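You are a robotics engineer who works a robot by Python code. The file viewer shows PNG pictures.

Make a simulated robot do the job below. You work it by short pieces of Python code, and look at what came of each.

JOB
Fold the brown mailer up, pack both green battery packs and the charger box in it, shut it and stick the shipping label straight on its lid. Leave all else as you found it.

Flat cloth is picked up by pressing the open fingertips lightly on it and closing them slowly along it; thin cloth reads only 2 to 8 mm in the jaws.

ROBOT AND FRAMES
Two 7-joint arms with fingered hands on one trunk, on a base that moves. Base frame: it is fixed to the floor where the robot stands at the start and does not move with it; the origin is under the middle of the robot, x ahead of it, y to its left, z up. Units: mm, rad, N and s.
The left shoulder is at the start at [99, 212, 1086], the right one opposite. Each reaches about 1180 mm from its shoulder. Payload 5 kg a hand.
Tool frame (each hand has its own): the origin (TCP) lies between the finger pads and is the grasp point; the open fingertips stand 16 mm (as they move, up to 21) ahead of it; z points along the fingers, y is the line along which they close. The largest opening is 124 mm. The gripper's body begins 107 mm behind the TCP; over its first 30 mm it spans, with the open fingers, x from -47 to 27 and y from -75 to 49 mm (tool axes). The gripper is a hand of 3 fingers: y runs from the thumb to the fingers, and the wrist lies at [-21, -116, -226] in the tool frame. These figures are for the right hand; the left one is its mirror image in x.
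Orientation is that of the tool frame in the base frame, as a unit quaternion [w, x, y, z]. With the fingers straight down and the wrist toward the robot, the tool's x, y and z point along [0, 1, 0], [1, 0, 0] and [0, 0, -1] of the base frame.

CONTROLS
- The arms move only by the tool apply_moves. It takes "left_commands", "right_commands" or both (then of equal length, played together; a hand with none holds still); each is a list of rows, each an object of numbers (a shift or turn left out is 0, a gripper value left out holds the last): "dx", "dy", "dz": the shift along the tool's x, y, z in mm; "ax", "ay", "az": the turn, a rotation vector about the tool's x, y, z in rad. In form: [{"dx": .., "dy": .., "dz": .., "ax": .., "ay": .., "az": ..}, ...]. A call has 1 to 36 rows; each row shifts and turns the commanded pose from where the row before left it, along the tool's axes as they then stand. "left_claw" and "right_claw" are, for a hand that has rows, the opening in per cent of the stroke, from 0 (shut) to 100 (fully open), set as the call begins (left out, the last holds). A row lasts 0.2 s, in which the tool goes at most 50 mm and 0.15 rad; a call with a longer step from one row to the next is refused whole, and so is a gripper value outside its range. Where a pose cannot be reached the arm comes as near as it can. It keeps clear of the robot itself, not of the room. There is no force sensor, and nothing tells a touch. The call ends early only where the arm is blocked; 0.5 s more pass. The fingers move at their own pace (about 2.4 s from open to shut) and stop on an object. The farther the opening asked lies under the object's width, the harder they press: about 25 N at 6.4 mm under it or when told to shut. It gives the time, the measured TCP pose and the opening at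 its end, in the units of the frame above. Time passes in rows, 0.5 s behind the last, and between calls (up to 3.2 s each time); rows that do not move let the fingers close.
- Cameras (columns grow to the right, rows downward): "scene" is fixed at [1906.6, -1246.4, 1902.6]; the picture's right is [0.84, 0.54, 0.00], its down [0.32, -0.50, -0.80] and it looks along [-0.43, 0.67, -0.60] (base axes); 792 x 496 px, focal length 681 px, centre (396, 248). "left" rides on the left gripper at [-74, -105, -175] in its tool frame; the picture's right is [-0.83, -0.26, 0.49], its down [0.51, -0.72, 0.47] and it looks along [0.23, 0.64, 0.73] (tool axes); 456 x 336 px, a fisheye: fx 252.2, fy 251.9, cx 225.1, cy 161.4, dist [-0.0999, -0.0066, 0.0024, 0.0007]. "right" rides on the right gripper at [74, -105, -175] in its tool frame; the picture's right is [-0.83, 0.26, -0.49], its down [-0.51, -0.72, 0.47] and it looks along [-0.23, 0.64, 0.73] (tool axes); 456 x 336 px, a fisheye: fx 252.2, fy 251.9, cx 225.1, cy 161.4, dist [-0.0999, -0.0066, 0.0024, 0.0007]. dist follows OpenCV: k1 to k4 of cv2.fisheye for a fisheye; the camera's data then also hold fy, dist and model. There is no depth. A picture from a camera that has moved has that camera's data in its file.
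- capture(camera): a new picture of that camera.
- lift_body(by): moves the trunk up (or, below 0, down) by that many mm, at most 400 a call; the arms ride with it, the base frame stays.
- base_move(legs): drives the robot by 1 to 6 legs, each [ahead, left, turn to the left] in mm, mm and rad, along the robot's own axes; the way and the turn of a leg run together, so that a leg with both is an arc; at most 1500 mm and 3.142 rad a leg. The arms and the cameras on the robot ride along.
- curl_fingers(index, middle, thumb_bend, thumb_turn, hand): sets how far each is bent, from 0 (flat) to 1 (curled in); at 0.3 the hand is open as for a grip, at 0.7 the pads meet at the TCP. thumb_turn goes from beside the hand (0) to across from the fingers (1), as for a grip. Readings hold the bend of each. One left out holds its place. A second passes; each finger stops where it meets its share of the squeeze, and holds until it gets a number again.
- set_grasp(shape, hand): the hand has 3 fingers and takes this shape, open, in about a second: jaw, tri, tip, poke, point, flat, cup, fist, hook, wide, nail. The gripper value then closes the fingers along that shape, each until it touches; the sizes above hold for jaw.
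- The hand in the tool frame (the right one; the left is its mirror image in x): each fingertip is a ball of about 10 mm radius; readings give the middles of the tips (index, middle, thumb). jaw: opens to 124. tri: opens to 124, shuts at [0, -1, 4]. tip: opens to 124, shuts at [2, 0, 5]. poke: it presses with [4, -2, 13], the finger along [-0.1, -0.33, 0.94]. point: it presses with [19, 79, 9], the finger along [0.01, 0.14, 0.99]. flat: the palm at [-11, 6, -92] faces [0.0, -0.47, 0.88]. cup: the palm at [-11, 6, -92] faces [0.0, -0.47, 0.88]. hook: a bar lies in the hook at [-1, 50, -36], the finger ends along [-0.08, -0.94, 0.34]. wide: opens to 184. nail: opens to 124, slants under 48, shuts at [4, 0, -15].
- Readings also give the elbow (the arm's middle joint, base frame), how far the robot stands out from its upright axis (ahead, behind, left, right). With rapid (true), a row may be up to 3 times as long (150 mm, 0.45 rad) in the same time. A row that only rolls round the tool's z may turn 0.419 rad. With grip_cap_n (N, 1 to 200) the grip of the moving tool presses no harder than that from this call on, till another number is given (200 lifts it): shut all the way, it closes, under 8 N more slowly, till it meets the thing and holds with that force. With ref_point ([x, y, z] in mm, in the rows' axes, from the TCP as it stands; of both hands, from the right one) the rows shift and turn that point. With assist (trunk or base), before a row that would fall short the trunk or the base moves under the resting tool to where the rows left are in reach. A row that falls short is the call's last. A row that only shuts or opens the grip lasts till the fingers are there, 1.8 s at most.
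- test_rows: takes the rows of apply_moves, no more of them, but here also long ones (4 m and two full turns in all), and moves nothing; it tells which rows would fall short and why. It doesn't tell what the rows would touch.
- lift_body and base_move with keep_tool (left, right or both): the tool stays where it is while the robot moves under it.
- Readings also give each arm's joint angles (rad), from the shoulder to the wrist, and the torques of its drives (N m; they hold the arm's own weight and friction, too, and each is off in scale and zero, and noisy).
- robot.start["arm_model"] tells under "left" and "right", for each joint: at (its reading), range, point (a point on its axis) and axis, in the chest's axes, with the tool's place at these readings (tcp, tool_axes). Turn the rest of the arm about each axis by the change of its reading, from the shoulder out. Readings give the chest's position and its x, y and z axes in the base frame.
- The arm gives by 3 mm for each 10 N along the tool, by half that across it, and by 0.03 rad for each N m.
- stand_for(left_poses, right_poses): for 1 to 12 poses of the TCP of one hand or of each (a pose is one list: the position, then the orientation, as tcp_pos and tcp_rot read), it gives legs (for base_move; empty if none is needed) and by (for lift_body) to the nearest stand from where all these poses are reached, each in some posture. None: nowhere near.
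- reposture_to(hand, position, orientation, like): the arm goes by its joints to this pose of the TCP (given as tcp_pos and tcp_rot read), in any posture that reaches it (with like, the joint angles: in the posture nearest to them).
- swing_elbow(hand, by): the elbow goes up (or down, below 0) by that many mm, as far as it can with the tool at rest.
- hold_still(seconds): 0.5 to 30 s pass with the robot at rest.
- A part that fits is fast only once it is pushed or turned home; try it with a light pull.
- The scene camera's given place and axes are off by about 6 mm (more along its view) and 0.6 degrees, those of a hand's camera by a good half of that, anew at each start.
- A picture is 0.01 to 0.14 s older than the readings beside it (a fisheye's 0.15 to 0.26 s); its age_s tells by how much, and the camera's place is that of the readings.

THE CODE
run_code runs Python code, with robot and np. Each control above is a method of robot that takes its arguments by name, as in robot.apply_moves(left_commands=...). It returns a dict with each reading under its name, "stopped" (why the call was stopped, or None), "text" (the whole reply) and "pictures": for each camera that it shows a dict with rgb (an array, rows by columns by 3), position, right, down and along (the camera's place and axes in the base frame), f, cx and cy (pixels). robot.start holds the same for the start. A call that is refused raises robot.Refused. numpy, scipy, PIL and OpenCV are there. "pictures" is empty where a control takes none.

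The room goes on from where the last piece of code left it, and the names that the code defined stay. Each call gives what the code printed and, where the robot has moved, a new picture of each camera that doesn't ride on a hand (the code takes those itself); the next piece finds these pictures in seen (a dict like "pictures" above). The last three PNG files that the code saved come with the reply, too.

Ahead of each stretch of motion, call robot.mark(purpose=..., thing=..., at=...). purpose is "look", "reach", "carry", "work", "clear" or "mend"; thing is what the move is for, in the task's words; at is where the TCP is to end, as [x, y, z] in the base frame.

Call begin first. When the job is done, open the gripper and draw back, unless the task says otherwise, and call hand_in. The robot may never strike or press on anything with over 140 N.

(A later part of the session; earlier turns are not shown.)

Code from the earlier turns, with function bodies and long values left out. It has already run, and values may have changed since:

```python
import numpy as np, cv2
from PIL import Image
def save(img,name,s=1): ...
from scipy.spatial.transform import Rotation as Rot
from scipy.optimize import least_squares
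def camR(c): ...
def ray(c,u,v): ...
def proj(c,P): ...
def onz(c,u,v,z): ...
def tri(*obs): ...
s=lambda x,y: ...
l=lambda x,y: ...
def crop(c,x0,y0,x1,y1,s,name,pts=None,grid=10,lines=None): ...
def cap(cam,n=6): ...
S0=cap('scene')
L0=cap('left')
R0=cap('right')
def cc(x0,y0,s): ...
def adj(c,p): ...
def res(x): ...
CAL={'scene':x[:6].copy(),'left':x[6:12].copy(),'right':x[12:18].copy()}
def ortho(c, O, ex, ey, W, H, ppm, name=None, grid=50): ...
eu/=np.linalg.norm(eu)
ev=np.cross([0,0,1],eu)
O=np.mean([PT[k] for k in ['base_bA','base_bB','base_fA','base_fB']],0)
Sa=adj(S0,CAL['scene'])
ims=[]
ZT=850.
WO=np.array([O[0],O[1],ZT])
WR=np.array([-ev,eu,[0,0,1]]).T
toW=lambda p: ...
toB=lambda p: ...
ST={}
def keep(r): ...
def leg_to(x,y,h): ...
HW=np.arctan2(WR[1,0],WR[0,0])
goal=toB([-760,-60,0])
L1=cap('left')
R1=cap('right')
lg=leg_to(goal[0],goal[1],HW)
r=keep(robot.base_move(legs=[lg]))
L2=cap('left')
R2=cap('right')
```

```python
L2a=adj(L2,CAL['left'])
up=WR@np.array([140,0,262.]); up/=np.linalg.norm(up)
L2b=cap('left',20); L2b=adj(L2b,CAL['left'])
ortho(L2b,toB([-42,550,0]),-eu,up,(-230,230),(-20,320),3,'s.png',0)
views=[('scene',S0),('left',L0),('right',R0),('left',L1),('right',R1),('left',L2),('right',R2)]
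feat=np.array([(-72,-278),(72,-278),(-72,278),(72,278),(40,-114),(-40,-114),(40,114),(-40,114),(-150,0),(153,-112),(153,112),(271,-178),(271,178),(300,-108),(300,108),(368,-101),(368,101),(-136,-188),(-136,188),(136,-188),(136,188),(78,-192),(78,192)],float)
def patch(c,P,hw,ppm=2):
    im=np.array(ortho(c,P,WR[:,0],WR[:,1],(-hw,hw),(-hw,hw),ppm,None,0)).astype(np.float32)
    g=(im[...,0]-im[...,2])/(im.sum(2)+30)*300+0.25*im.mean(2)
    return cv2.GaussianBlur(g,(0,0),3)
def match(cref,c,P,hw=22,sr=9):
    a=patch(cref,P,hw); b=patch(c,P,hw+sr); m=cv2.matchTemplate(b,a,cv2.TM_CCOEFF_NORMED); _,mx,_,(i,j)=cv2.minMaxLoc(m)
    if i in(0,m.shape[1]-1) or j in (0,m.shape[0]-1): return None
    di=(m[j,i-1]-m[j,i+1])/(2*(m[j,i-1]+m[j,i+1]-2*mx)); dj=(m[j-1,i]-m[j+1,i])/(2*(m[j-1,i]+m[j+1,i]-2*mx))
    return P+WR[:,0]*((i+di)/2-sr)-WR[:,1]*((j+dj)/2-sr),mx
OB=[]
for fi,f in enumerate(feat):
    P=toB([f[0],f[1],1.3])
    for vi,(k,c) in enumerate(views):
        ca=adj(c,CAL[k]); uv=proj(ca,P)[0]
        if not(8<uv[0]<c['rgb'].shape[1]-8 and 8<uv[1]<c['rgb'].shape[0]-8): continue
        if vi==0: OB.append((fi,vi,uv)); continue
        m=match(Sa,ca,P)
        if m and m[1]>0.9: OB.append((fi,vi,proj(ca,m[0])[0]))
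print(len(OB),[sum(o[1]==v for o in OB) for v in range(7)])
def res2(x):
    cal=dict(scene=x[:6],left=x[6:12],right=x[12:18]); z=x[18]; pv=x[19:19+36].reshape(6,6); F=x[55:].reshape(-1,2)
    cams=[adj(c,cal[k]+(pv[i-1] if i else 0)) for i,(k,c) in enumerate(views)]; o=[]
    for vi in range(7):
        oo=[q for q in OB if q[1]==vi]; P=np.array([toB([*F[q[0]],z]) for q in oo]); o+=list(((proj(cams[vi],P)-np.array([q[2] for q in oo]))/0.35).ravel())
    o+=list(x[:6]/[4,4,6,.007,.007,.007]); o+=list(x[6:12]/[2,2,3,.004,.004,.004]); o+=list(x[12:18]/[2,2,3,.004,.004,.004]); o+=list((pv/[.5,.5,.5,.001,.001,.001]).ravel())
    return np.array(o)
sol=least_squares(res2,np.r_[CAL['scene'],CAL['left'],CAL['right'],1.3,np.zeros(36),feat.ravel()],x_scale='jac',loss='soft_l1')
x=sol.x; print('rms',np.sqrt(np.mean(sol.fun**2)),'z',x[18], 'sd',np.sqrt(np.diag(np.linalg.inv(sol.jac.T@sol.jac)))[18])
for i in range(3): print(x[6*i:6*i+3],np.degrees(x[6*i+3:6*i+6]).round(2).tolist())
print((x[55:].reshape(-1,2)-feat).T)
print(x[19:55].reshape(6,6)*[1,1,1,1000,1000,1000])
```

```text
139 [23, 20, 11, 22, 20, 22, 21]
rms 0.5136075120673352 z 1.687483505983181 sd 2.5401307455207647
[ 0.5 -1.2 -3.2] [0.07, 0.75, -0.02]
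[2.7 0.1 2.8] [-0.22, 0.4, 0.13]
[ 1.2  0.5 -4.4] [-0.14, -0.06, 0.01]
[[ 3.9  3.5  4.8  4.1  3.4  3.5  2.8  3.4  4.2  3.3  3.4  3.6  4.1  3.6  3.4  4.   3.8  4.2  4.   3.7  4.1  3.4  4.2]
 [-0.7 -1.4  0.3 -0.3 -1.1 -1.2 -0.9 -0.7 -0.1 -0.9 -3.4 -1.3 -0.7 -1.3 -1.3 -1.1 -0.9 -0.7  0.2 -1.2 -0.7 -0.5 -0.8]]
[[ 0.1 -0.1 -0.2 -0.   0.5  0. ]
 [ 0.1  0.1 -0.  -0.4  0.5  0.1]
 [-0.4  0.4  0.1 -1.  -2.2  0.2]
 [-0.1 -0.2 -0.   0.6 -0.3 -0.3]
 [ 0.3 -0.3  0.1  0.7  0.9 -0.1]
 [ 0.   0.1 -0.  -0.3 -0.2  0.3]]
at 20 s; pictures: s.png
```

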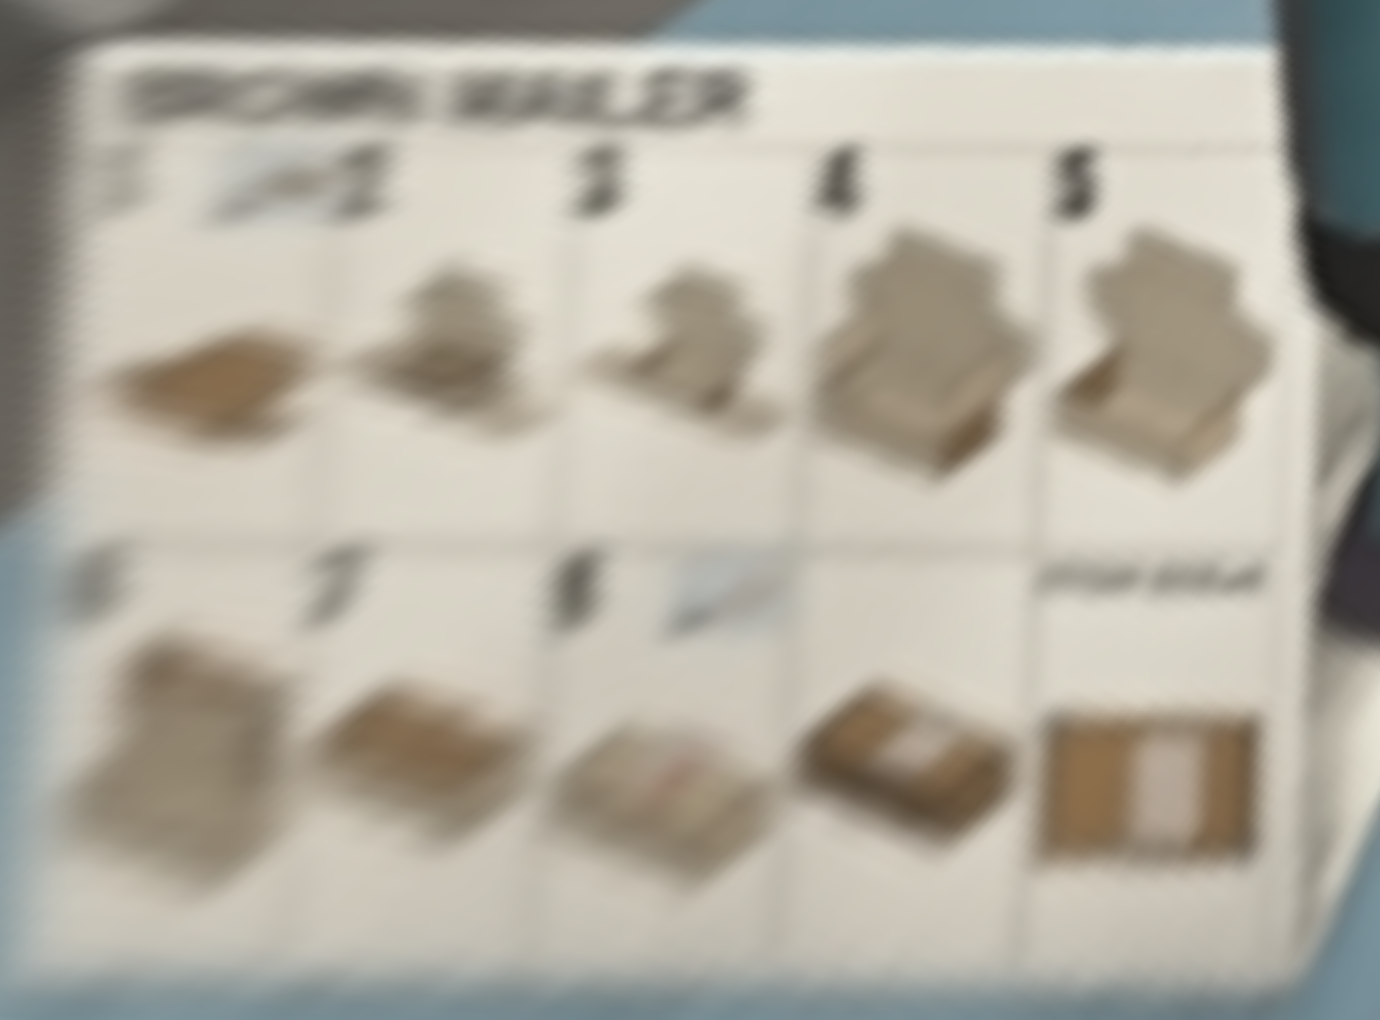

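```python
CAL={'scene':x[:6].copy(),'left':x[6:12].copy(),'right':x[12:18].copy()}
WO=toB([3.7,-0.9,0]); Sa=adj(S0,CAL['scene'])
def q2R(q): return Rot.from_quat([q[1],q[2],q[3],q[0]]).as_matrix()
def R2q(R): q=Rot.from_matrix(R).as_quat(); return [float(q[3]),float(q[0]),float(q[1]),float(q[2])]
def meas(h): return toW(ST[h+'_tcp_pos']), WR.T@q2R(ST[h+'_tcp_rot'])
def tips(h): p,R=meas(h); return p+np.array(ST[h+'_fingertips'])@R.T
def look(cam,n=4): return adj(cap(cam,n),CAL[cam])
CMD={h:meas(h) for h in('left','right')}
robot.mark(purpose='reach',thing='brown mailer',at=toB([-60,0,40]).tolist())
r=keep(robot.set_grasp(shape='flat',hand='left')); r=keep(robot.set_grasp(shape='flat',hand='right')); print(r['text'])
L3=look('left');R3=look('right');S3=look('scene')
save(np.hstack([L3['rgb'],R3['rgb']]),'l.png',1.7); crop(S3,440,0,600,140,7,'s.png',pts=proj(S3,[toB(t) for t in tips('left')]))
```

```text
time_s: 21.9
left_tcp_pos: [1367.4, 23.0, 1296.3]
left_tcp_rot: [0.0, 0.991, -0.134, -0.001]
left_gripper_width: 0.0
left_shape: flat
left_bend: [0.01, 0.0, 0.7, 0.0]
left_fingertips: [[-16.3, 116.1, -25.9], [15.4, 130.7, -24.5], [-51.0, 68.7, -56.6]]
left_joint angles: [1.663, 0.562, -0.565, 1.833, 0.846, -2.009, 0.691]
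left_joint torques: [44.85, 5.61, 15.81, 5.51, -1.4, 1.43, -0.11]
left_elbow: [1694.4, 226.3, 1189.0]
right_tcp_pos: [890.7, 363.4, 1260.1]
right_tcp_rot: [0.0, 0.991, -0.133, -0.001]
right_gripper_width: 0.0
right_shape: flat
right_bend: [0.0, 0.01, 0.33, 0.17]
right_fingertips: [[15.3, 117.1, -27.2], [-14.1, 129.6, -21.4], [57.6, 65.0, -55.5]]
right_joint angles: [0.499, 1.981, 0.209, 2.274, 1.611, -1.066, 0.848]
right_joint torques: [15.54, 27.57, 14.41, -9.39, -0.89, 1.13, 0.23]
right_elbow: [736.0, 894.3, 1485.7]
trunk travel left (down, up): [-475.0, 88.0]
robot x, y, heading: [1381.7, 798.2, -1.838]
stands out: [891.0, 260.0, 545.0, 743.0]
chest position: [1372.3, 753.5, 1292.0]
chest axes: [[-0.2438, -0.8881, -0.3896], [0.9643, -0.2647, -0.0001], [-0.103, -0.3757, 0.921]]
at 22 s; pictures: scene, l.png, s.png
```

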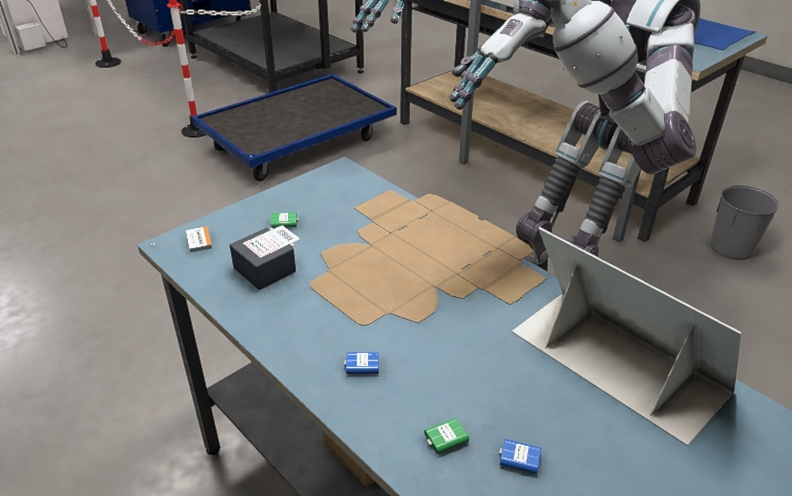

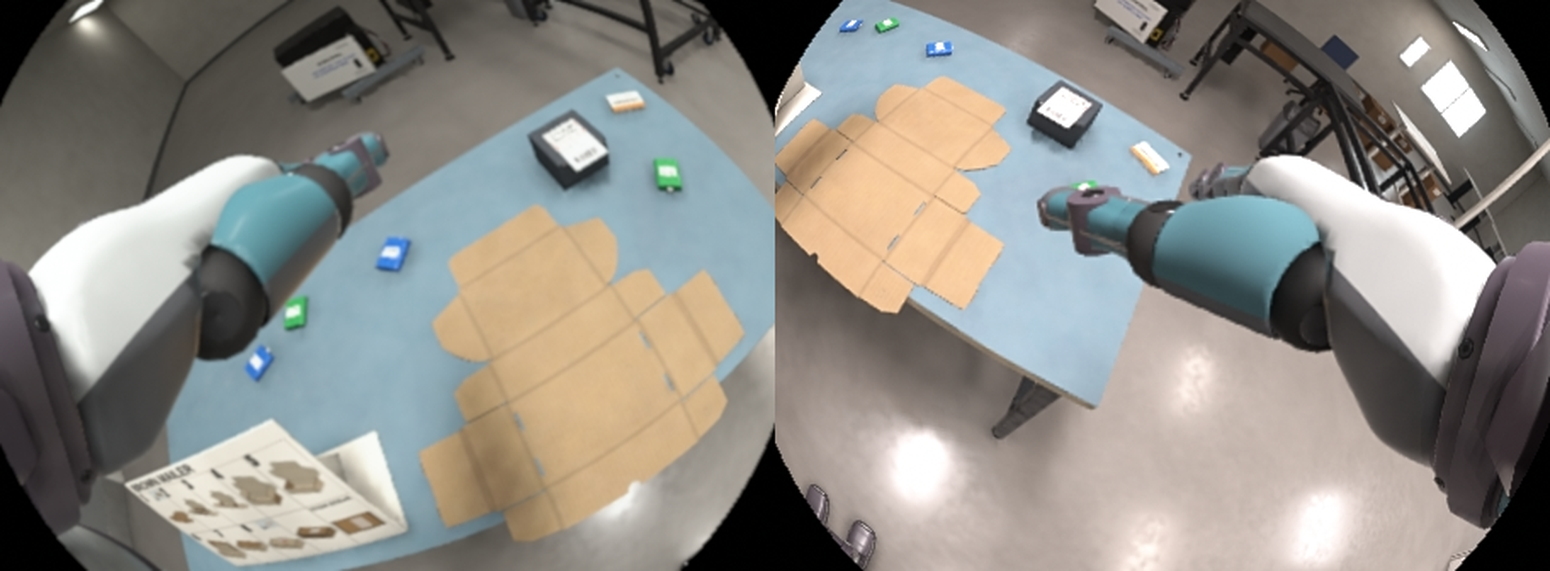

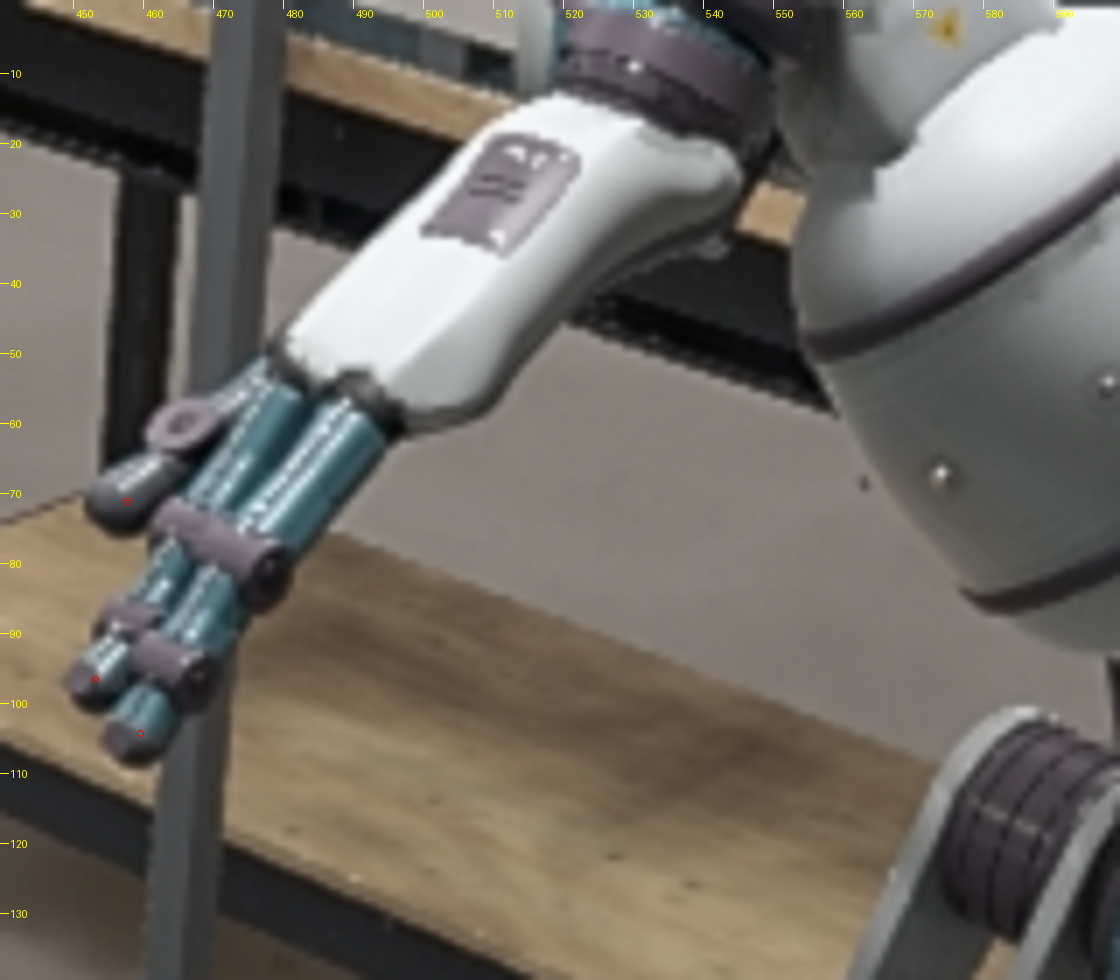

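```python
D=np.radians
AM=robot.start['arm_model']
def fk(h,q):
    m=AM[h]; R=np.eye(3); t=np.zeros(3); pts=[]
    for a,p,d in zip(m['axis'],m['point'],np.array(q)-m['at']):
        a=np.array(a)/np.linalg.norm(a); p=np.array(p); pts.append(R@p+t); Q=Rot.from_rotvec(a*d).as_matrix(); t=t+R@(p-Q@p); R=R@Q
    return R@np.array(m['tcp'])+t, R@np.array(m['tool_axes']).T, np.array(pts)
def chest(dW=(0,0,0)): return toW(ST['chest position'])+np.array(dW), WR.T@np.array(ST['chest axes']).T
def ik(h,p,R,q0=None,dW=(0,0,0)):
    c,C=chest(dW); pc=(p-c)@C; Rc=C.T@R; rg=np.array(AM[h]['range']); q0=np.clip(np.array(ST[h+'_joint angles'] if q0 is None else q0),rg[:,0]+.01,rg[:,1]-.01)
    def f(q):
        a,B,_=fk(h,q); return np.r_[a-pc,300*Rot.from_matrix(B@Rc.T).as_rotvec(),1.0*(q-q0)]
    s=least_squares(f,q0,bounds=(rg[:,0],rg[:,1])); pts=fk(h,s.x)[2]@C.T+c
    return s.x,np.linalg.norm(s.fun[:6]),pts
def unit(v): v=np.array(v,float); return v/np.linalg.norm(v)
FT=unit([0,.88,.47]); NT=unit([0,-.47,.88]); HT=np.array([FT,NT,np.cross(FT,NT)]).T
def Rz(a): return Rot.from_rotvec([0,0,D(a)]).as_matrix()
def Ry(a): return Rot.from_rotvec([0,D(a),0]).as_matrix()
def Rx(a): return Rot.from_rotvec([D(a),0,0]).as_matrix()
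def RF(yaw,pitch,roll=0):   # flat fingers point along yaw, pitched down; roll 0 = palm down
    return Rz(yaw)@Ry(pitch)@Rx(roll)@np.array([[1,0,0],[0,0,-1],[0,1,0]]).T@HT.T
RD=np.array([[0,1,0],[1,0,0],[0,0,-1.]]).T
def RJ(yaw,tilt=0,roll=0): # jaw: z down, y along yaw; tilt>0 swings z towards +y
    return Rz(yaw)@Ry(-tilt)@Rx(roll)@RD
MID={'left':np.array([15.4,130.7,-24.5]),'right':np.array([-15.,130.7,-24.5])}
IDX={'left':np.array([-16.3,116.1,-25.9]),'right':np.array([15.3,117.1,-27.2])}
def at(pt,R,ref): return (np.array(pt,float)-R@ref,R)
B0=np.array([-60,-70,0.])
tests={'left':[((0,10,13),RF(-20,35)),((-63,10,0),RF(-20,35)),((-135,20,-14),RF(-50,0)),((-60,20,55),RF(-50,25)),((-95,170,40),RF(-45,55)),((127,165,35),RF(-90,60)),((-58,185,-14),RF(-40,0)),((0,60,90),RF(-90,50))],
'right':[((150,-100,12),RF(100,25,180)),((60,-80,80),RF(100,25,90)),((10,-30,13),RF(90,35)),((-95,-170,40),RF(45,55)),((127,-165,35),RF(90,60)),((-58,-185,-14),RF(40,0)),((0,-60,90),RF(90,50))]}
print(RF(100,25,90)@NT, RF(100,25,-90)@NT)
for h in tests:
    p,R=meas(h); c,C=chest(); a,B,_=fk(h,ST[h+'_joint angles']); print(h,p,C@a+c)
    for dx in (80,):
        q=None
        for pt,R in tests[h]:
            q,e,pts=ik(h,*at(B0+pt,R,MID[h]),q0=q,dW=(dx,0,0)); print(dx,pt,round(e,1),q.round(1),'elbow',pts[3],'wrist',pts[5])
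```

```text
[-1.  -0.2 -0. ] [ 1.   0.2 -0. ]
left [ -5.1 118.4 446.3] [ -6.  118.4 445.5]
80 (0, 10, 13) 0.0 [ 0.9  0.7 -1.   2.4  0.4 -1.6  0.9] elbow [-388.4  424.   105.3] wrist [-265.2   21.1  242.1]
80 (-63, 10, 0) 0.0 [ 0.9  0.7 -1.1  2.5  0.3 -1.7  1. ] elbow [-419.9  432.4   92.6] wrist [-328.2   21.1  229.1]
80 (-135, 20, -14) 0.0 [ 0.3  1.1 -0.9  2.3 -0.2 -0.3  0.8] elbow [-601.   560.5  177.2] wrist [-391.   192.9   47.1]
80 (-60, 20, 55) 0.0 [ 0.9  1.1 -1.   2.4  0.7 -1.   0.4] elbow [-460.5  554.6  215. ] wrist [-280.6  150.7  242.3]
80 (-95, 170, 40) 0.0 [ 1.1  1.2 -0.9  2.4  1.2 -1.5  0.4] elbow [-450.9  583.8  289.7] wrist [-241.9  195.4  330.7]
80 (127, 165, 35) 0.0 [ 1.5  0.8 -1.   1.6  1.3 -1.7 -0.8] elbow [-278.3  460.7  273.6] wrist [ 72.9 198.1 335.8]
80 (-58, 185, -14) 0.0 [ 0.8  1.4 -1.4  2.2  2.   0.4 -1. ] elbow [-545.6  615.6  315.3] wrist [-353.2  320.2   47.1]
80 (0, 60, 90) 0.0 [ 1.8  0.9 -1.5  2.   1.6 -1.3 -0.5] elbow [-296.7  514.   384.9] wrist [-54.  143.8 368.3]
right [-218.4 -427.1  410.1] [-218.5 -425.8  409.3]
80 (150, -100, 12) 0.0 [ 1.1  0.4 -0.4  0.9  2.1 -1.8  1.6] elbow [-303.7 -451.7  124.5] wrist [ 137.3 -475.1   88.5]
80 (60, -80, 80) 0.0 [ 1.1  0.5 -0.5  1.3  2.  -2.   0.2] elbow [-320.6 -506.7  145.9] wrist [ 109.8 -420.5  206.2]
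80 (10, -30, 13) 0.0 [ 1.   0.7 -0.7  1.9  1.3 -1.5 -0.8] elbow [-394.1 -572.1  140.6] wrist [ -43.8 -320.5  242.1]
80 (-95, -170, 40) 0.0 [ 0.8  1.  -0.5  2.4  1.1 -1.7  0.2] elbow [-502.9 -667.1  195.8] wrist [-241.8 -335.6  330.7]
80 (127, -165, 35) 0.0 [ 1.3  0.7 -0.8  1.6  1.1 -1.8 -1. ] elbow [-298.1 -547.8  215.6] wrist [  73.2 -338.   335.9]
80 (-58, -185, -14) 0.0 [ 0.5  1.3 -1.   2.1  1.8  0.2 -0.9] elbow [-596.9 -728.4  302.2] wrist [-353.1 -460.4   47.1]
80 (0, -60, 90) 0.0 [ 1.6  0.9 -1.2  2.   1.5 -1.5 -0.6] elbow [-326.1 -630.6  325.6] wrist [ -53.8 -283.7  368.4]
at 22 s; pictures: none, as the robot has not moved
```

```python
from scipy.interpolate import PchipInterpolator
from scipy.spatial.transform import Slerp
def dense(h,keys,ref,start=None,wmax=0.13):
    # keys: (point, R or None, mm per row); returns dense TCP poses and their time in rows
    p0,R0_=CMD[h] if start is None else start
    P=[p0+R0_@ref]; Rs=[R0_]; V=[]
    for k in keys:
        P.append(np.array(k[0],float) if k[0] is not None else P[-1]); Rs.append(k[1] if k[1] is not None else Rs[-1]); V.append(k[2] if len(k)>2 else 40)
    T=[0]
    for i in range(len(V)):
        T.append(T[-1]+max(np.linalg.norm(P[i+1]-P[i])/V[i],Rot.from_matrix(Rs[i].T@Rs[i+1]).magnitude()/wmax,0.05))
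    T=np.array(T); t=np.unique(np.r_[np.linspace(0,T[-1],400),T]); pp=PchipInterpolator(T,np.array(P))(t); RR=Slerp(T,Rot.from_matrix(np.array(Rs)))(np.clip(t,0,T[-1]))
    tcp=pp-RR.apply(ref); v=np.array(V)[np.clip(np.searchsorted(T,t[1:]-1e-9)-1,0,len(V)-1)]
    dt=np.maximum.reduce([np.linalg.norm(np.diff(pp,axis=0),axis=1)/v,np.linalg.norm(np.diff(tcp,axis=0),axis=1)/46,(RR[:-1].inv()*RR[1:]).magnitude()/wmax,np.full(len(v),1e-6)])
    return tcp,RR,np.r_[0,np.cumsum(dt)]
def sample(dn,n):
    tcp,RR,t=dn; s=np.linspace(0,t[-1],n+1)[1:]; s[-1]=t[-1]
    return list(zip(np.array([np.interp(s,t,tcp[:,i]) for i in range(3)]).T,Slerp(t,RR)(s).as_matrix()))
def rows_of(start,poses):
    p,R=start; out=[]
    for q,Q in poses:
        d=R.T@(q-p); a=Rot.from_matrix(R.T@Q).as_rotvec(); out.append(dict(zip(['dx','dy','dz','ax','ay','az'],map(float,np.r_[d,a])))); p,R=q,Q
    return out
REF={h:MID[h].copy() for h in MID}
def plan(L=None,R=None,refL=None,refR=None,wmax=0.13):
    dn={h:dense(h,k,REF[h] if rf is None else np.array(rf,float),wmax=wmax) for h,k,rf in(('left',L,refL),('right',R,refR)) if k}
    n=max(int(np.ceil(d[2][-1]-1e-6)) for d in dn.values()); n=max(n,1)
    return {h:sample(d,n) for h,d in dn.items()}
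def test(pl):
    n=len(next(iter(pl.values()))); k=int(np.ceil(n/36))
    kw={h+'_commands':rows_of(CMD[h],ps[::-1][::k][::-1]) for h,ps in pl.items()}
    r=robot.test_rows(**kw); print(n,'rows:',r['text'])
def show(hs=('left','right')):
    for h in hs:
        p,R=meas(h); pc,Rc=CMD[h]; rf=REF[h]
        print(h,'tcp',p,'off',p-pc,'rot mrad',1000*Rot.from_matrix(R@Rc.T).as_rotvec(),'ref off',p+R@rf-pc-Rc@rf,'w',ST[h+'_gripper_width'],ST[h+'_bend'])
        print('   tips',tips(h).round(1).tolist(),'elbow',toW(ST[h+'_elbow']).round(),'q',ST[h+'_joint angles'])
def run(pl,hold=0,**kw):
    pl={h:list(ps)+[ps[-1]]*hold for h,ps in pl.items()}
    n=len(next(iter(pl.values())))
    for i in range(0,n,36):
        a={h+'_commands':rows_of(CMD[h],ps[i:i+36]) for h,ps in pl.items()}
        r=keep(robot.apply_moves(**a,**kw))
        for h,ps in pl.items(): CMD[h]=ps[i:i+36][-1]
        extra=[ln for ln in r['text'].split('\n') if ln.split(':')[0] not in r]
        if extra: print(extra)
        if r.get('stopped'): break
    print('t',ST['time_s'],'rows',n); show(pl.keys()); return r
def mark(purpose,thing,pl=None,h=None,p=None):
    if p is None: p=pl[h or next(iter(pl))][-1][0]
    robot.mark(purpose=purpose,thing=thing,at=[round(float(v),1) for v in toB(p)])
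def sync(*hs):
    for h in hs or ('left','right'): CMD[h]=meas(h)
def top(c,z,Xr,Yr,ppm,name=None,grid=20):  # picture up = X, picture right = -Y
    return ortho(c,toB([0,0,z]),-WR[:,1],WR[:,0],(-Yr[1],-Yr[0]),Xr,ppm,name,grid)
ims=[np.array(top(adj(c,CAL[k]),-1,(-140,-60),(-420,320),2)) for k,c in [('scene',S0),('left',L1),('left',L2),('right',R2),('right',R1)]]
Image.fromarray(np.vstack(ims)).save('s.png')
```

```text
at 22 s; pictures: s.png
```

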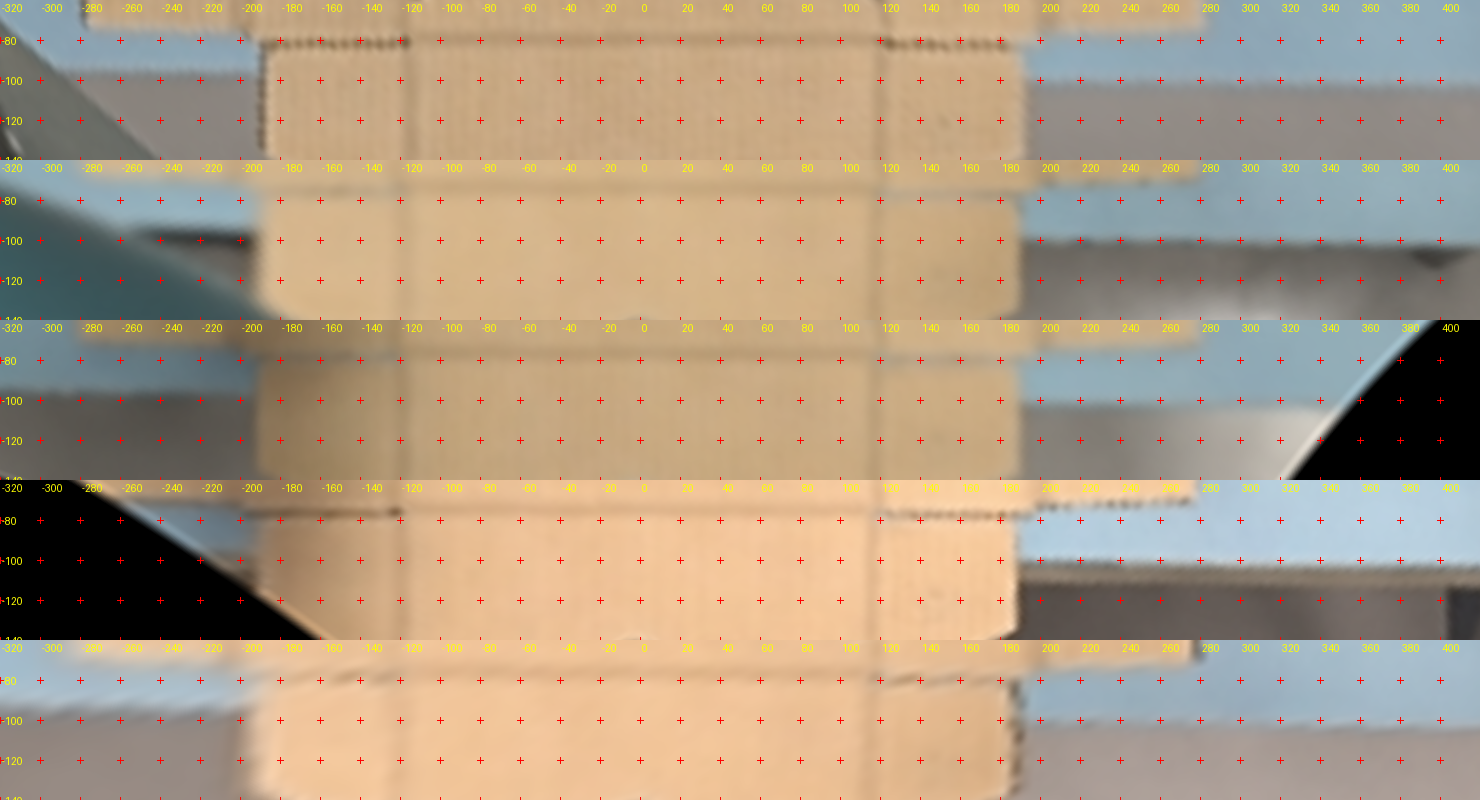

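```python
robot.mark(purpose='reach',thing='brown mailer',at=toB([-130,-20,60]).tolist())
r=keep(robot.base_move(legs=[[60,0,0.0]])); print(toW([*ST['robot x, y, heading'][:2],850]),ST['robot x, y, heading'][2]-HW); sync()
RP=RF(12,35,7)
print(RP@(IDX['left']-MID['left']))
pl=plan(L=[((30,40,120),RF(8,33,5),45),((5,17,22),RP,25)],
        R=[((20,-380,300),RF(45,28,80),45),((95,-330,90),RF(100,25,180),45)])
test(pl)
for pt in [(-120,-53,0),(-60,-53,8)]:
    q,e,pts=ik('left',*at(pt,RP,MID['left'])); print(e,q,pts[3],pts[5])
```

```text
[-695.5  -58.1    0. ] -0.017837278857640637
[ -9.8 -33.5   0. ]
21 rows: right hand would fall short: row 16, 17, 18, 19, 20, 21 (row 16: joint 1, 5 at its end (1 is at the shoulder); short by 14.0 mm and 0.07 rad; another posture of the arm reaches the last pose; with assist the robot looks for a place from which the rows are in reach)
left fingertips at the last pose, as now bent (base frame): [[1238.0, 58.0, 872.0], [1267.0, 39.0, 872.0], [1204.0, 104.0, 905.0]]
right fingertips at the last pose, as now bent (base frame): [[895.0, 5.0, 950.0], [908.0, 35.0, 940.0], [839.0, -27.0, 969.0]]
0.01558172028471602 [ 1.3  0.5 -1.5  2.3  0.4 -2.   1.7] [-292.2  333.2  149.4] [-335.3 -100.3  229.3]
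0.0074362730595360724 [ 1.1  0.4 -1.2  2.2  0.3 -2.   1.4] [-330.1  317.7  101.4] [-275.3 -100.3  237.3]
at 24 s; pictures: scene
```

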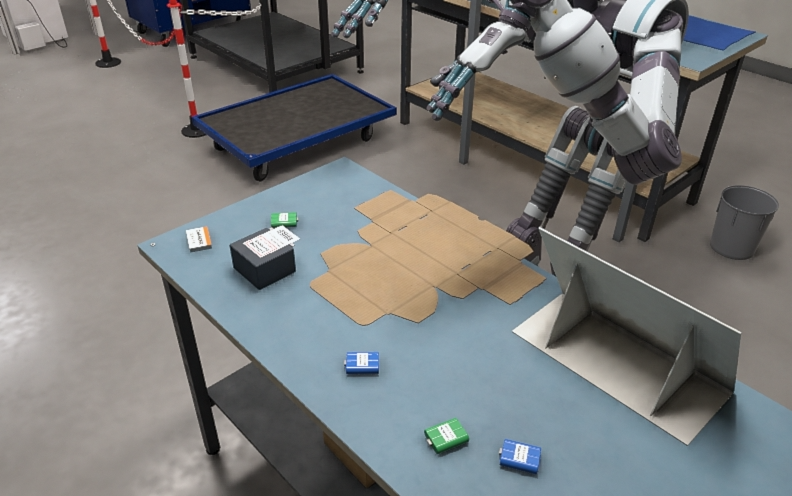

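```python
RP=RF(-10,32,4)
print(RP@(IDX['left']-MID['left']))
RU=RF(98,25,180)
def jpath(h,q1,n=8):
    c,C=chest(); q0=np.array(ST[h+'_joint angles'])
    for s in np.linspace(0,1,n):
        a,B,pts=fk(h,q0+(q1-q0)*s); print(round(s,2),'tip',C@(a+B@REF[h])+c,'wrist',C@pts[5]+c,'elbow',C@pts[3]+c)
pR=at((90,-330,80),RU,MID['right'])
qR,e,pts=ik('right',*pR,q0=[1.1,.6,-.5,1.,2.,-1.6,1.6]); print(e,qR,pts[3]); jpath('right',qR)
for pt,R in [((85,-170,12),RU),((70,-160,45),RF(98,25,140)),((30,-150,70),RF(95,25,100)),((-10,-150,65),RF(95,25,90))]:
    q,e,pts=ik('right',*at(pt,R,MID['right']),q0=qR); print(pt,round(e,1),q,pts[3],pts[5])
pl=plan(L=[((35,40,120),RF(-8,31,3),45),((15,15,22),RP,25),((15,15,6),RP,25),((-50,-55,6),RP,25),((-125,-55,0),RP,25)]); test(pl)
```

```text
[-20.8 -28.    0.5]
0.006929831612618671 [ 1.3  0.5 -0.4  0.6  2.2 -1.9  1.5] [-295.8 -513.3  207.3]
0.0 tip [ -29.3 -446.   435.2] wrist [-275.6 -447.   636.5] elbow [-634.7 -706.5  635.5]
0.14 tip [  -3.3 -577.3  431.8] wrist [-240.2 -571.3  644.1] elbow [-637.7 -738.3  542.3]
0.29 tip [   7.6 -666.2  372.9] wrist [-208.  -688.6  605.8] elbow [-617.5 -749.6  448.1]
0.43 tip [  20.7 -693.9  282.9] wrist [-166.1 -776.5  526.8] elbow [-575.4 -740.   361.2]
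0.57 tip [  41.5 -659.   191.2] wrist [-107.2 -818.2  423. ] elbow [-515.4 -709.9  289. ]
0.71 tip [  65.5 -573.8  120.9] wrist [ -32.4 -806.   315. ] elbow [-443.6 -660.5  237.5]
0.86 tip [  84.2 -457.6   83.7] wrist [  49.8 -742.   221.9] elbow [-367.7 -594.   209.9]
1.0 tip [  90.  -330.1   80. ] wrist [ 126.7 -636.6  156.5] elbow [-295.8 -513.3  207.3]
(85, -170, 12) 0.0 [ 1.2  0.4 -0.4  0.9  2.2 -1.7  1.5] [-318.6 -459.9  134.9] [ 121.7 -476.7   88.5]
(70, -160, 45) 0.0 [ 1.2  0.4 -0.4  0.9  2.1 -2.   0.9] [-295.9 -450.   154.7] [ 146.5 -456.7  130.8]
(30, -150, 70) 0.0 [ 1.2  0.5 -0.4  1.1  1.9 -2.   0.4] [-324.3 -478.1  140.9] [ 114.2 -433.8  186.7]
(-10, -150, 65) 0.0 [ 1.1  0.5 -0.4  1.3  1.9 -2.   0.3] [-356.6 -497.6  122.8] [  75.8 -429.2  191.2]
21 rows: every row is in reach
left fingertips at the last pose, as now bent (base frame): [[1208.0, 211.0, 851.0], [1229.0, 183.0, 850.0], [1195.0, 266.0, 884.0]]
at 24 s; pictures: scene
```

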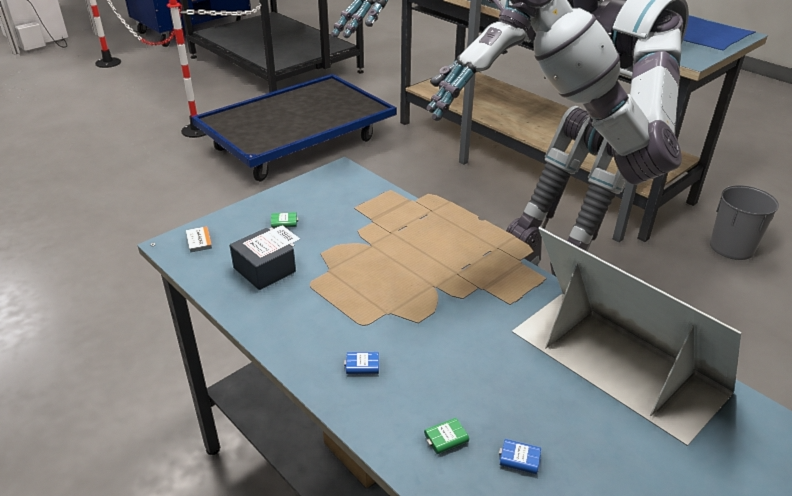

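```python
robot.mark(purpose='reach',thing='brown mailer',at=toB(pR[0]).tolist())
r=keep(robot.swing_elbow(hand='right',by=-300)); show(['right']); sync('right')
pl=plan(L=[((35,40,120),RF(-8,31,3),45),((15,15,20),RP,25)],
        R=[((40,-390,280),RF(45,27,85),45),((90,-330,80),RU,45)])
test(pl)
```

```text
right tcp [-160.5 -427.8  410.8] off [-0.3 -0.5 -0.1] rot mrad [ 0.2 -2.   0. ] ref off [-0.3 -0.5  0.2] w 0.0 [0.01, 0.0, 0.32, 0.0]
   tips [[-43.6, -414.1, 436.6], [-29.1, -446.1, 434.9], [-90.1, -376.9, 468.9]] elbow [-556. -742.  461.] q [-1.035, 1.705, 1.957, 2.274, 1.442, -1.522, 0.826]
22 rows: right hand would fall short: row 16, 17, 18, 19, 20, 21, 22 (row 16: joint 1, 5 at its end (1 is at the shoulder); short by 11.0 mm and 0.07 rad; another posture of the arm reaches the last pose; with assist the robot looks for a place from which the rows are in reach)
left fingertips at the last pose, as now bent (base frame): [[1242.0, 58.0, 870.0], [1263.0, 30.0, 870.0], [1228.0, 113.0, 903.0]]
right fingertips at the last pose, as now bent (base frame): [[896.0, 11.0, 940.0], [910.0, 40.0, 929.0], [838.0, -19.0, 958.0]]
at 28 s; pictures: scene
```

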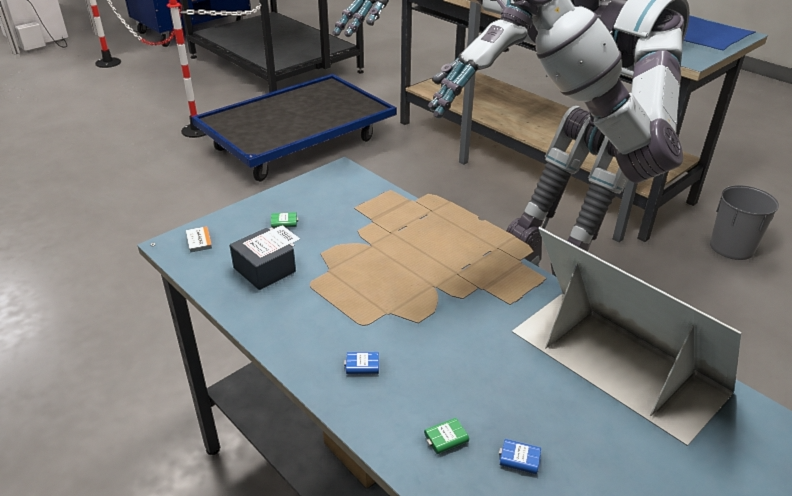

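```python
jpath('right',qR)
for pt,R in [((40,-390,230),RF(60,27,110)),((60,-340,140),RF(85,25,160))]:
    q,e,pts=ik('right',*at(pt,R,MID['right']),q0=qR); print(pt,round(e,1),q); jpath('right',q,6)
```

```text
0.0 tip [ -29.3 -446.8  435.4] wrist [-276.  -447.8  636.3] elbow [-557.2 -742.5  461.9]
0.14 tip [ -57.9 -645.2  420.2] wrist [-270.8 -602.8  652.7] elbow [-634.  -750.5  446.3]
0.29 tip [-123.2 -788.2  344.4] wrist [-302.7 -768.4  606.3] elbow [-685.8 -746.   384.8]
0.43 tip [-164.5 -835.1  216.1] wrist [-325.9 -893.8  483.9] elbow [-691.4 -727.5  296.6]
0.57 tip [-143.2 -779.4   86. ] wrist [-289.4 -939.9  318.5] elbow [-641.8 -694.3  209.7]
0.71 tip [ -68.2 -647.2   10.2] wrist [-177.8 -895.2  176.7] elbow [-543.8 -646.5  153.4]
0.86 tip [  20.6 -482.7   12.6] wrist [ -22.1 -780.4  116.2] elbow [-418.6 -585.5  149.9]
1.0 tip [  89.7 -330.4   80.2] wrist [ 126.4 -637.   156.6] elbow [-296.1 -513.6  207.4]
(40, -390, 230) 0.0 [ 0.9  0.7  0.1  1.5  2.  -1.7  1. ]
0.0 tip [ -29.3 -446.8  435.4] wrist [-276.  -447.8  636.3] elbow [-557.2 -742.5  461.9]
0.2 tip [ -70.7 -609.   421.3] wrist [-293.3 -579.6  646.6] elbow [-645.6 -750.6  439.3]
0.4 tip [-117.6 -703.6  353.3] wrist [-322.6 -710.3  596.4] elbow [-694.9 -741.4  358.2]
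0.6 tip [-112.1 -693.8  257.9] wrist [-309.1 -789.7  488.5] elbow [-676.  -713.   252.3]
0.8 tip [ -43.1 -578.8  201.5] wrist [-213.2 -779.6  380.1] elbow [-584.7 -664.9  167.6]
1.0 tip [  40.  -390.1  230. ] wrist [ -57.2 -669.1  347.8] elbow [-444.7 -598.1  144.9]
(60, -340, 140) 0.0 [ 1.1  0.7 -0.2  1.1  2.2 -1.8  1.5]
0.0 tip [ -29.3 -446.8  435.4] wrist [-276.  -447.8  636.3] elbow [-557.2 -742.5  461.9]
0.2 tip [ -73.4 -647.   399.7] wrist [-280.3 -618.9  639.7] elbow [-650.1 -750.6  434.3]
0.4 tip [-130.1 -749.8  292.3] wrist [-308.3 -784.1  553.6] elbow [-694.5 -738.4  341.4]
0.6 tip [-116.6 -710.6  160.9] wrist [-276.8 -862.8  389.8] elbow [-657.4 -703.4  228.3]
0.8 tip [ -30.1 -552.    97.4] wrist [-140.6 -811.4  244.8] elbow [-540.9 -645.3  152.7]
1.0 tip [  60.  -340.1  139.9] wrist [  48.1 -648.3  217.8] elbow [-383.4 -566.5  159.4]
at 28 s; pictures: none, as the robot has not moved
```

```python
def repost(h,pose,like=None):
    kw=dict(hand=h,position=toB(pose[0]).tolist(),orientation=R2q(WR@pose[1]))
    if like is not None: kw['like']=[float(v) for v in like]
    r=keep(robot.reposture_to(**kw)); CMD[h]=pose; show([h]); return r
pI=at((40,-390,230),RF(60,27,110),MID['right']); qI=ik('right',*pI,q0=[1.0,.8,-.4,1.5,1.8,-1.7,1.])[0]
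r=repost('right',pI,qI); sync()
pl=plan(L=[((35,40,120),RF(-8,31,3),45),((15,15,20),RP,25)],
        R=[((90,-330,80),RU,45)])
test(pl)
```

```text
right tcp [ -60.9 -417.5  314.6] off [-1.1 -0.7 -0.4] rot mrad [-4.8 -2.4  3.1] ref off [-1.  -0.8 -0.3] w 0.0 [0.01, 0.0, 0.32, 0.0]
   tips [[44.9, -391.0, 263.2], [39.1, -389.9, 228.5], [42.6, -431.3, 317.6]] elbow [-493. -705.  297.] q [1.096, 1.166, -0.571, 1.532, 2.492, -1.37, 0.726]
13 rows: every row is in reach
left fingertips at the last pose, as now bent (base frame): [[1241.0, 57.0, 870.0], [1262.0, 29.0, 869.0], [1227.0, 112.0, 903.0]]
right fingertips at the last pose, as now bent (base frame): [[897.0, 10.0, 941.0], [911.0, 39.0, 930.0], [839.0, -20.0, 959.0]]
at 36 s; pictures: scene
```

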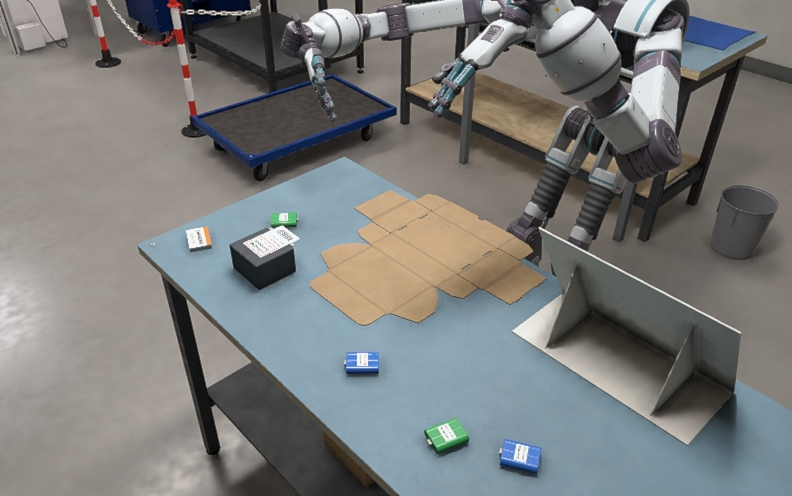

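```python
mark('reach','brown mailer',pl,'left'); r=run(pl)
def pics(n=4,box=(280,120,580,350),s=5):
    global LL,RR_,SS
    LL=look('left',n);RR_=look('right',n);SS=look('scene',n)
    save(np.hstack([LL['rgb'],RR_['rgb']]),'l.png',1.9); crop(SS,*box,s,'s.png')
pics()
```

```text
t 39.5 rows 13
left tcp [-117.3   27.5    2.3] off [-0.1 -1.1 -1.4] rot mrad [ 2.6  0.3 -1.6] ref off [-0.1 -1.3 -1.5] w 0.0 [0.01, 0.0, 0.7, 0.0]
   tips [[-6.6, -14.1, 17.9], [14.9, 13.7, 18.5], [-57.9, -40.7, 50.7]] elbow [-366.  470.  193.] q [1.176, 0.801, -1.166, 2.215, 0.499, -1.475, 1.037]
right tcp [ 115.1 -384.5  198.8] off [ 2.   1.7 -0.4] rot mrad [ 4.8  2.9 -8.7] ref off [ 2.2  2.4 -0.1] w 0.0 [0.01, 0.0, 0.32, 0.0]
   tips [[124.2, -332.8, 90.3], [91.2, -326.4, 79.5], [167.2, -381.9, 108.3]] elbow [-296. -538.  238.] q [1.405, 0.639, -0.841, 0.632, 2.55, -1.848, 1.412]
at 40 s; pictures: scene, l.png, s.png
```

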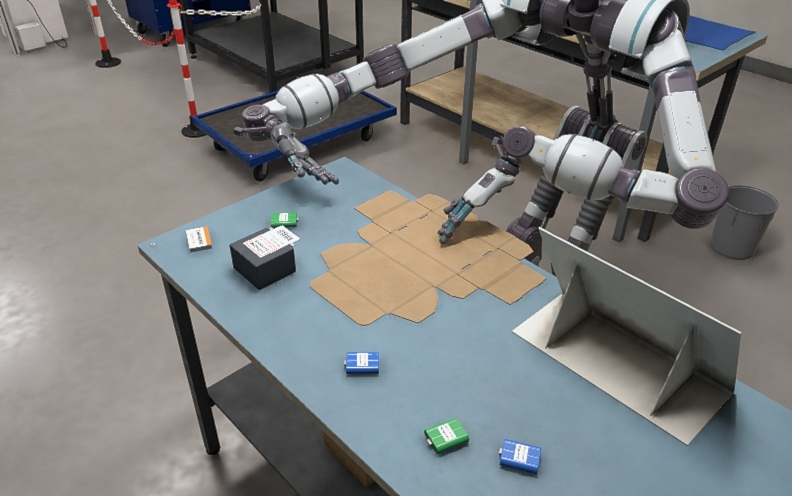

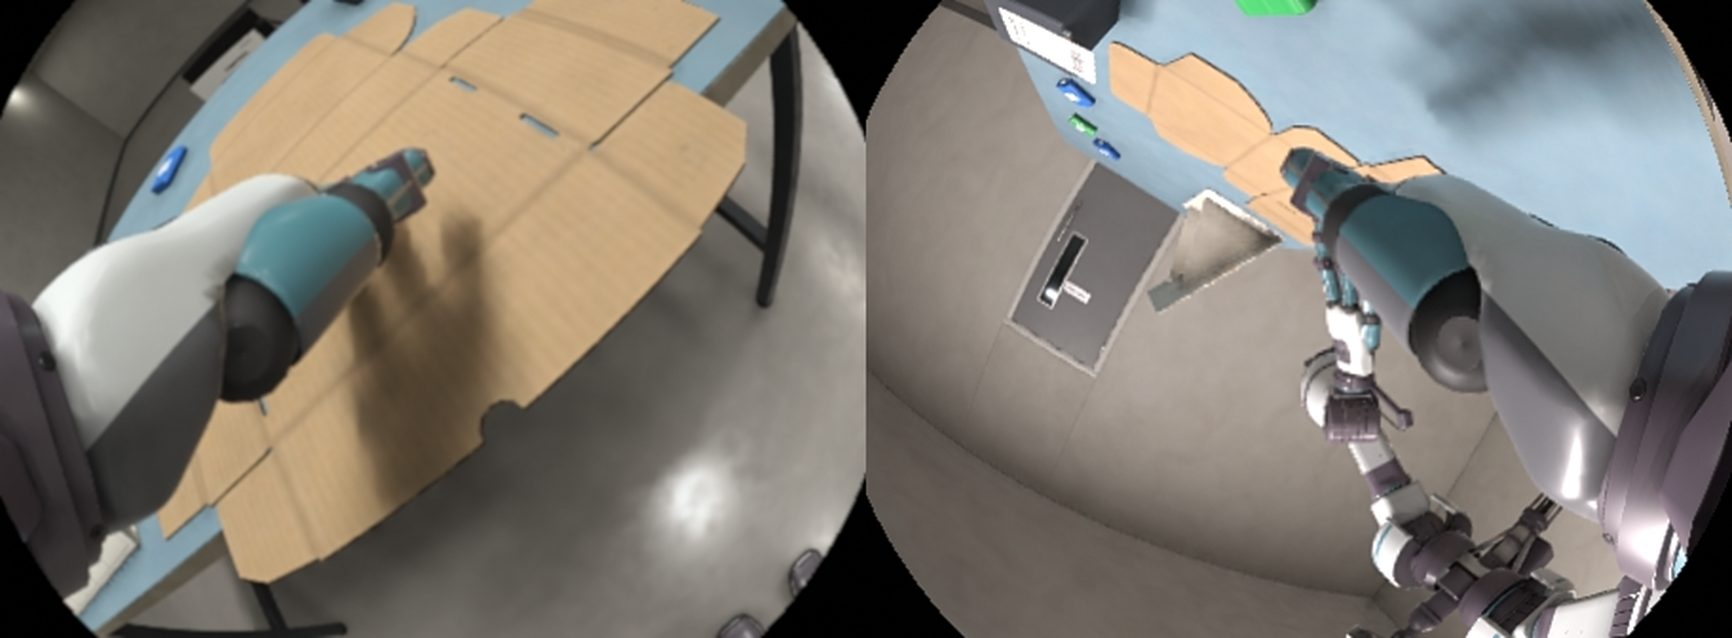

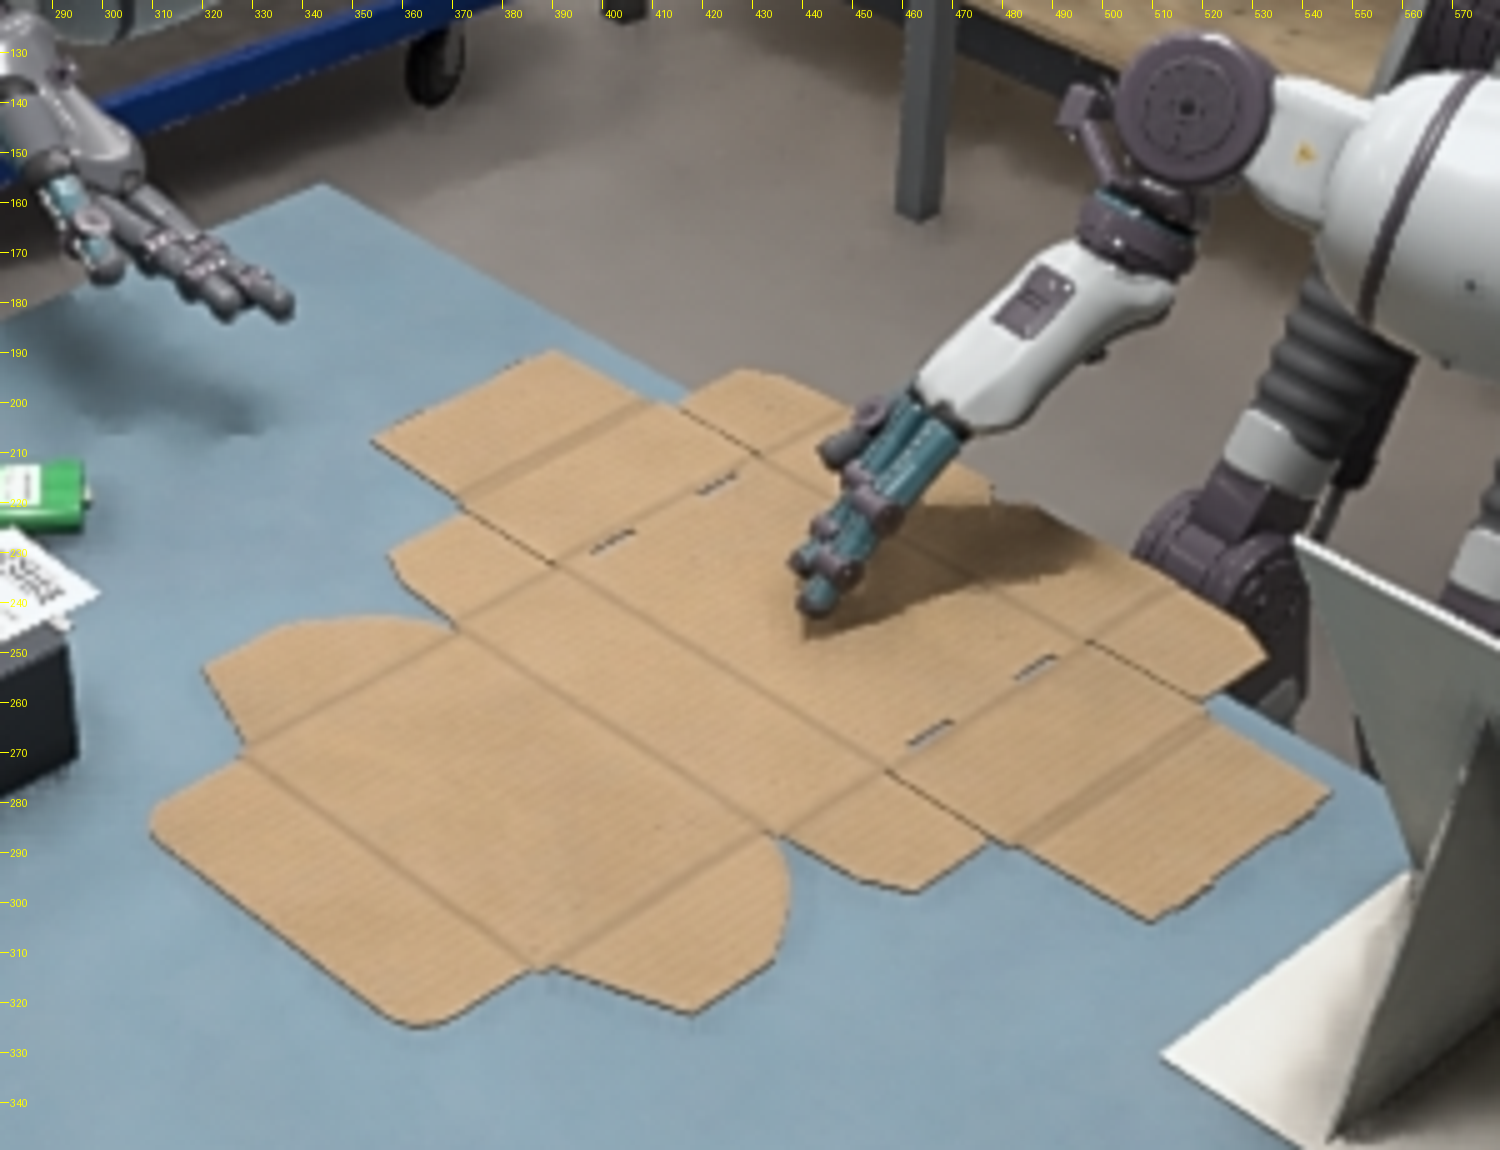

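```python
print(ST['left_joint torques'],ST['left_fingertips'])
pl=plan(L=[((15,15,7),RP,7)]); mark('work','brown mailer',pl); r=run(pl)
print(ST['left_joint torques'],ST['left_fingertips'])
```

```text
[32.86, 11.53, 17.67, 10.13, -1.76, 0.85, -0.1] [[-16.3, 115.5, -24.8], [15.4, 130.7, -24.5], [-51.0, 68.7, -56.6]]
t 40.4 rows 2
left tcp [-117.5   27.7   -9.1] off [-0.4 -0.9  0.2] rot mrad [ -2.9 -19.8  -0.2] ref off [-0.7 -0.9  2.9] w 0.0 [0.0, 0.0, 0.7, 0.0]
   tips [[-6.2, -13.6, 12.0], [16.1, 13.7, 10.2], [-59.0, -40.2, 40.9]] elbow [-370.  470.  184.] q [1.152, 0.805, -1.175, 2.213, 0.452, -1.449, 1.047]
[29.04, 12.55, 13.56, 8.3, -0.91, 0.52, -0.09] [[-15.8, 116.3, -27.8], [15.4, 132.5, -24.9], [-51.0, 68.7, -56.6]]
at 40 s; pictures: scene
```

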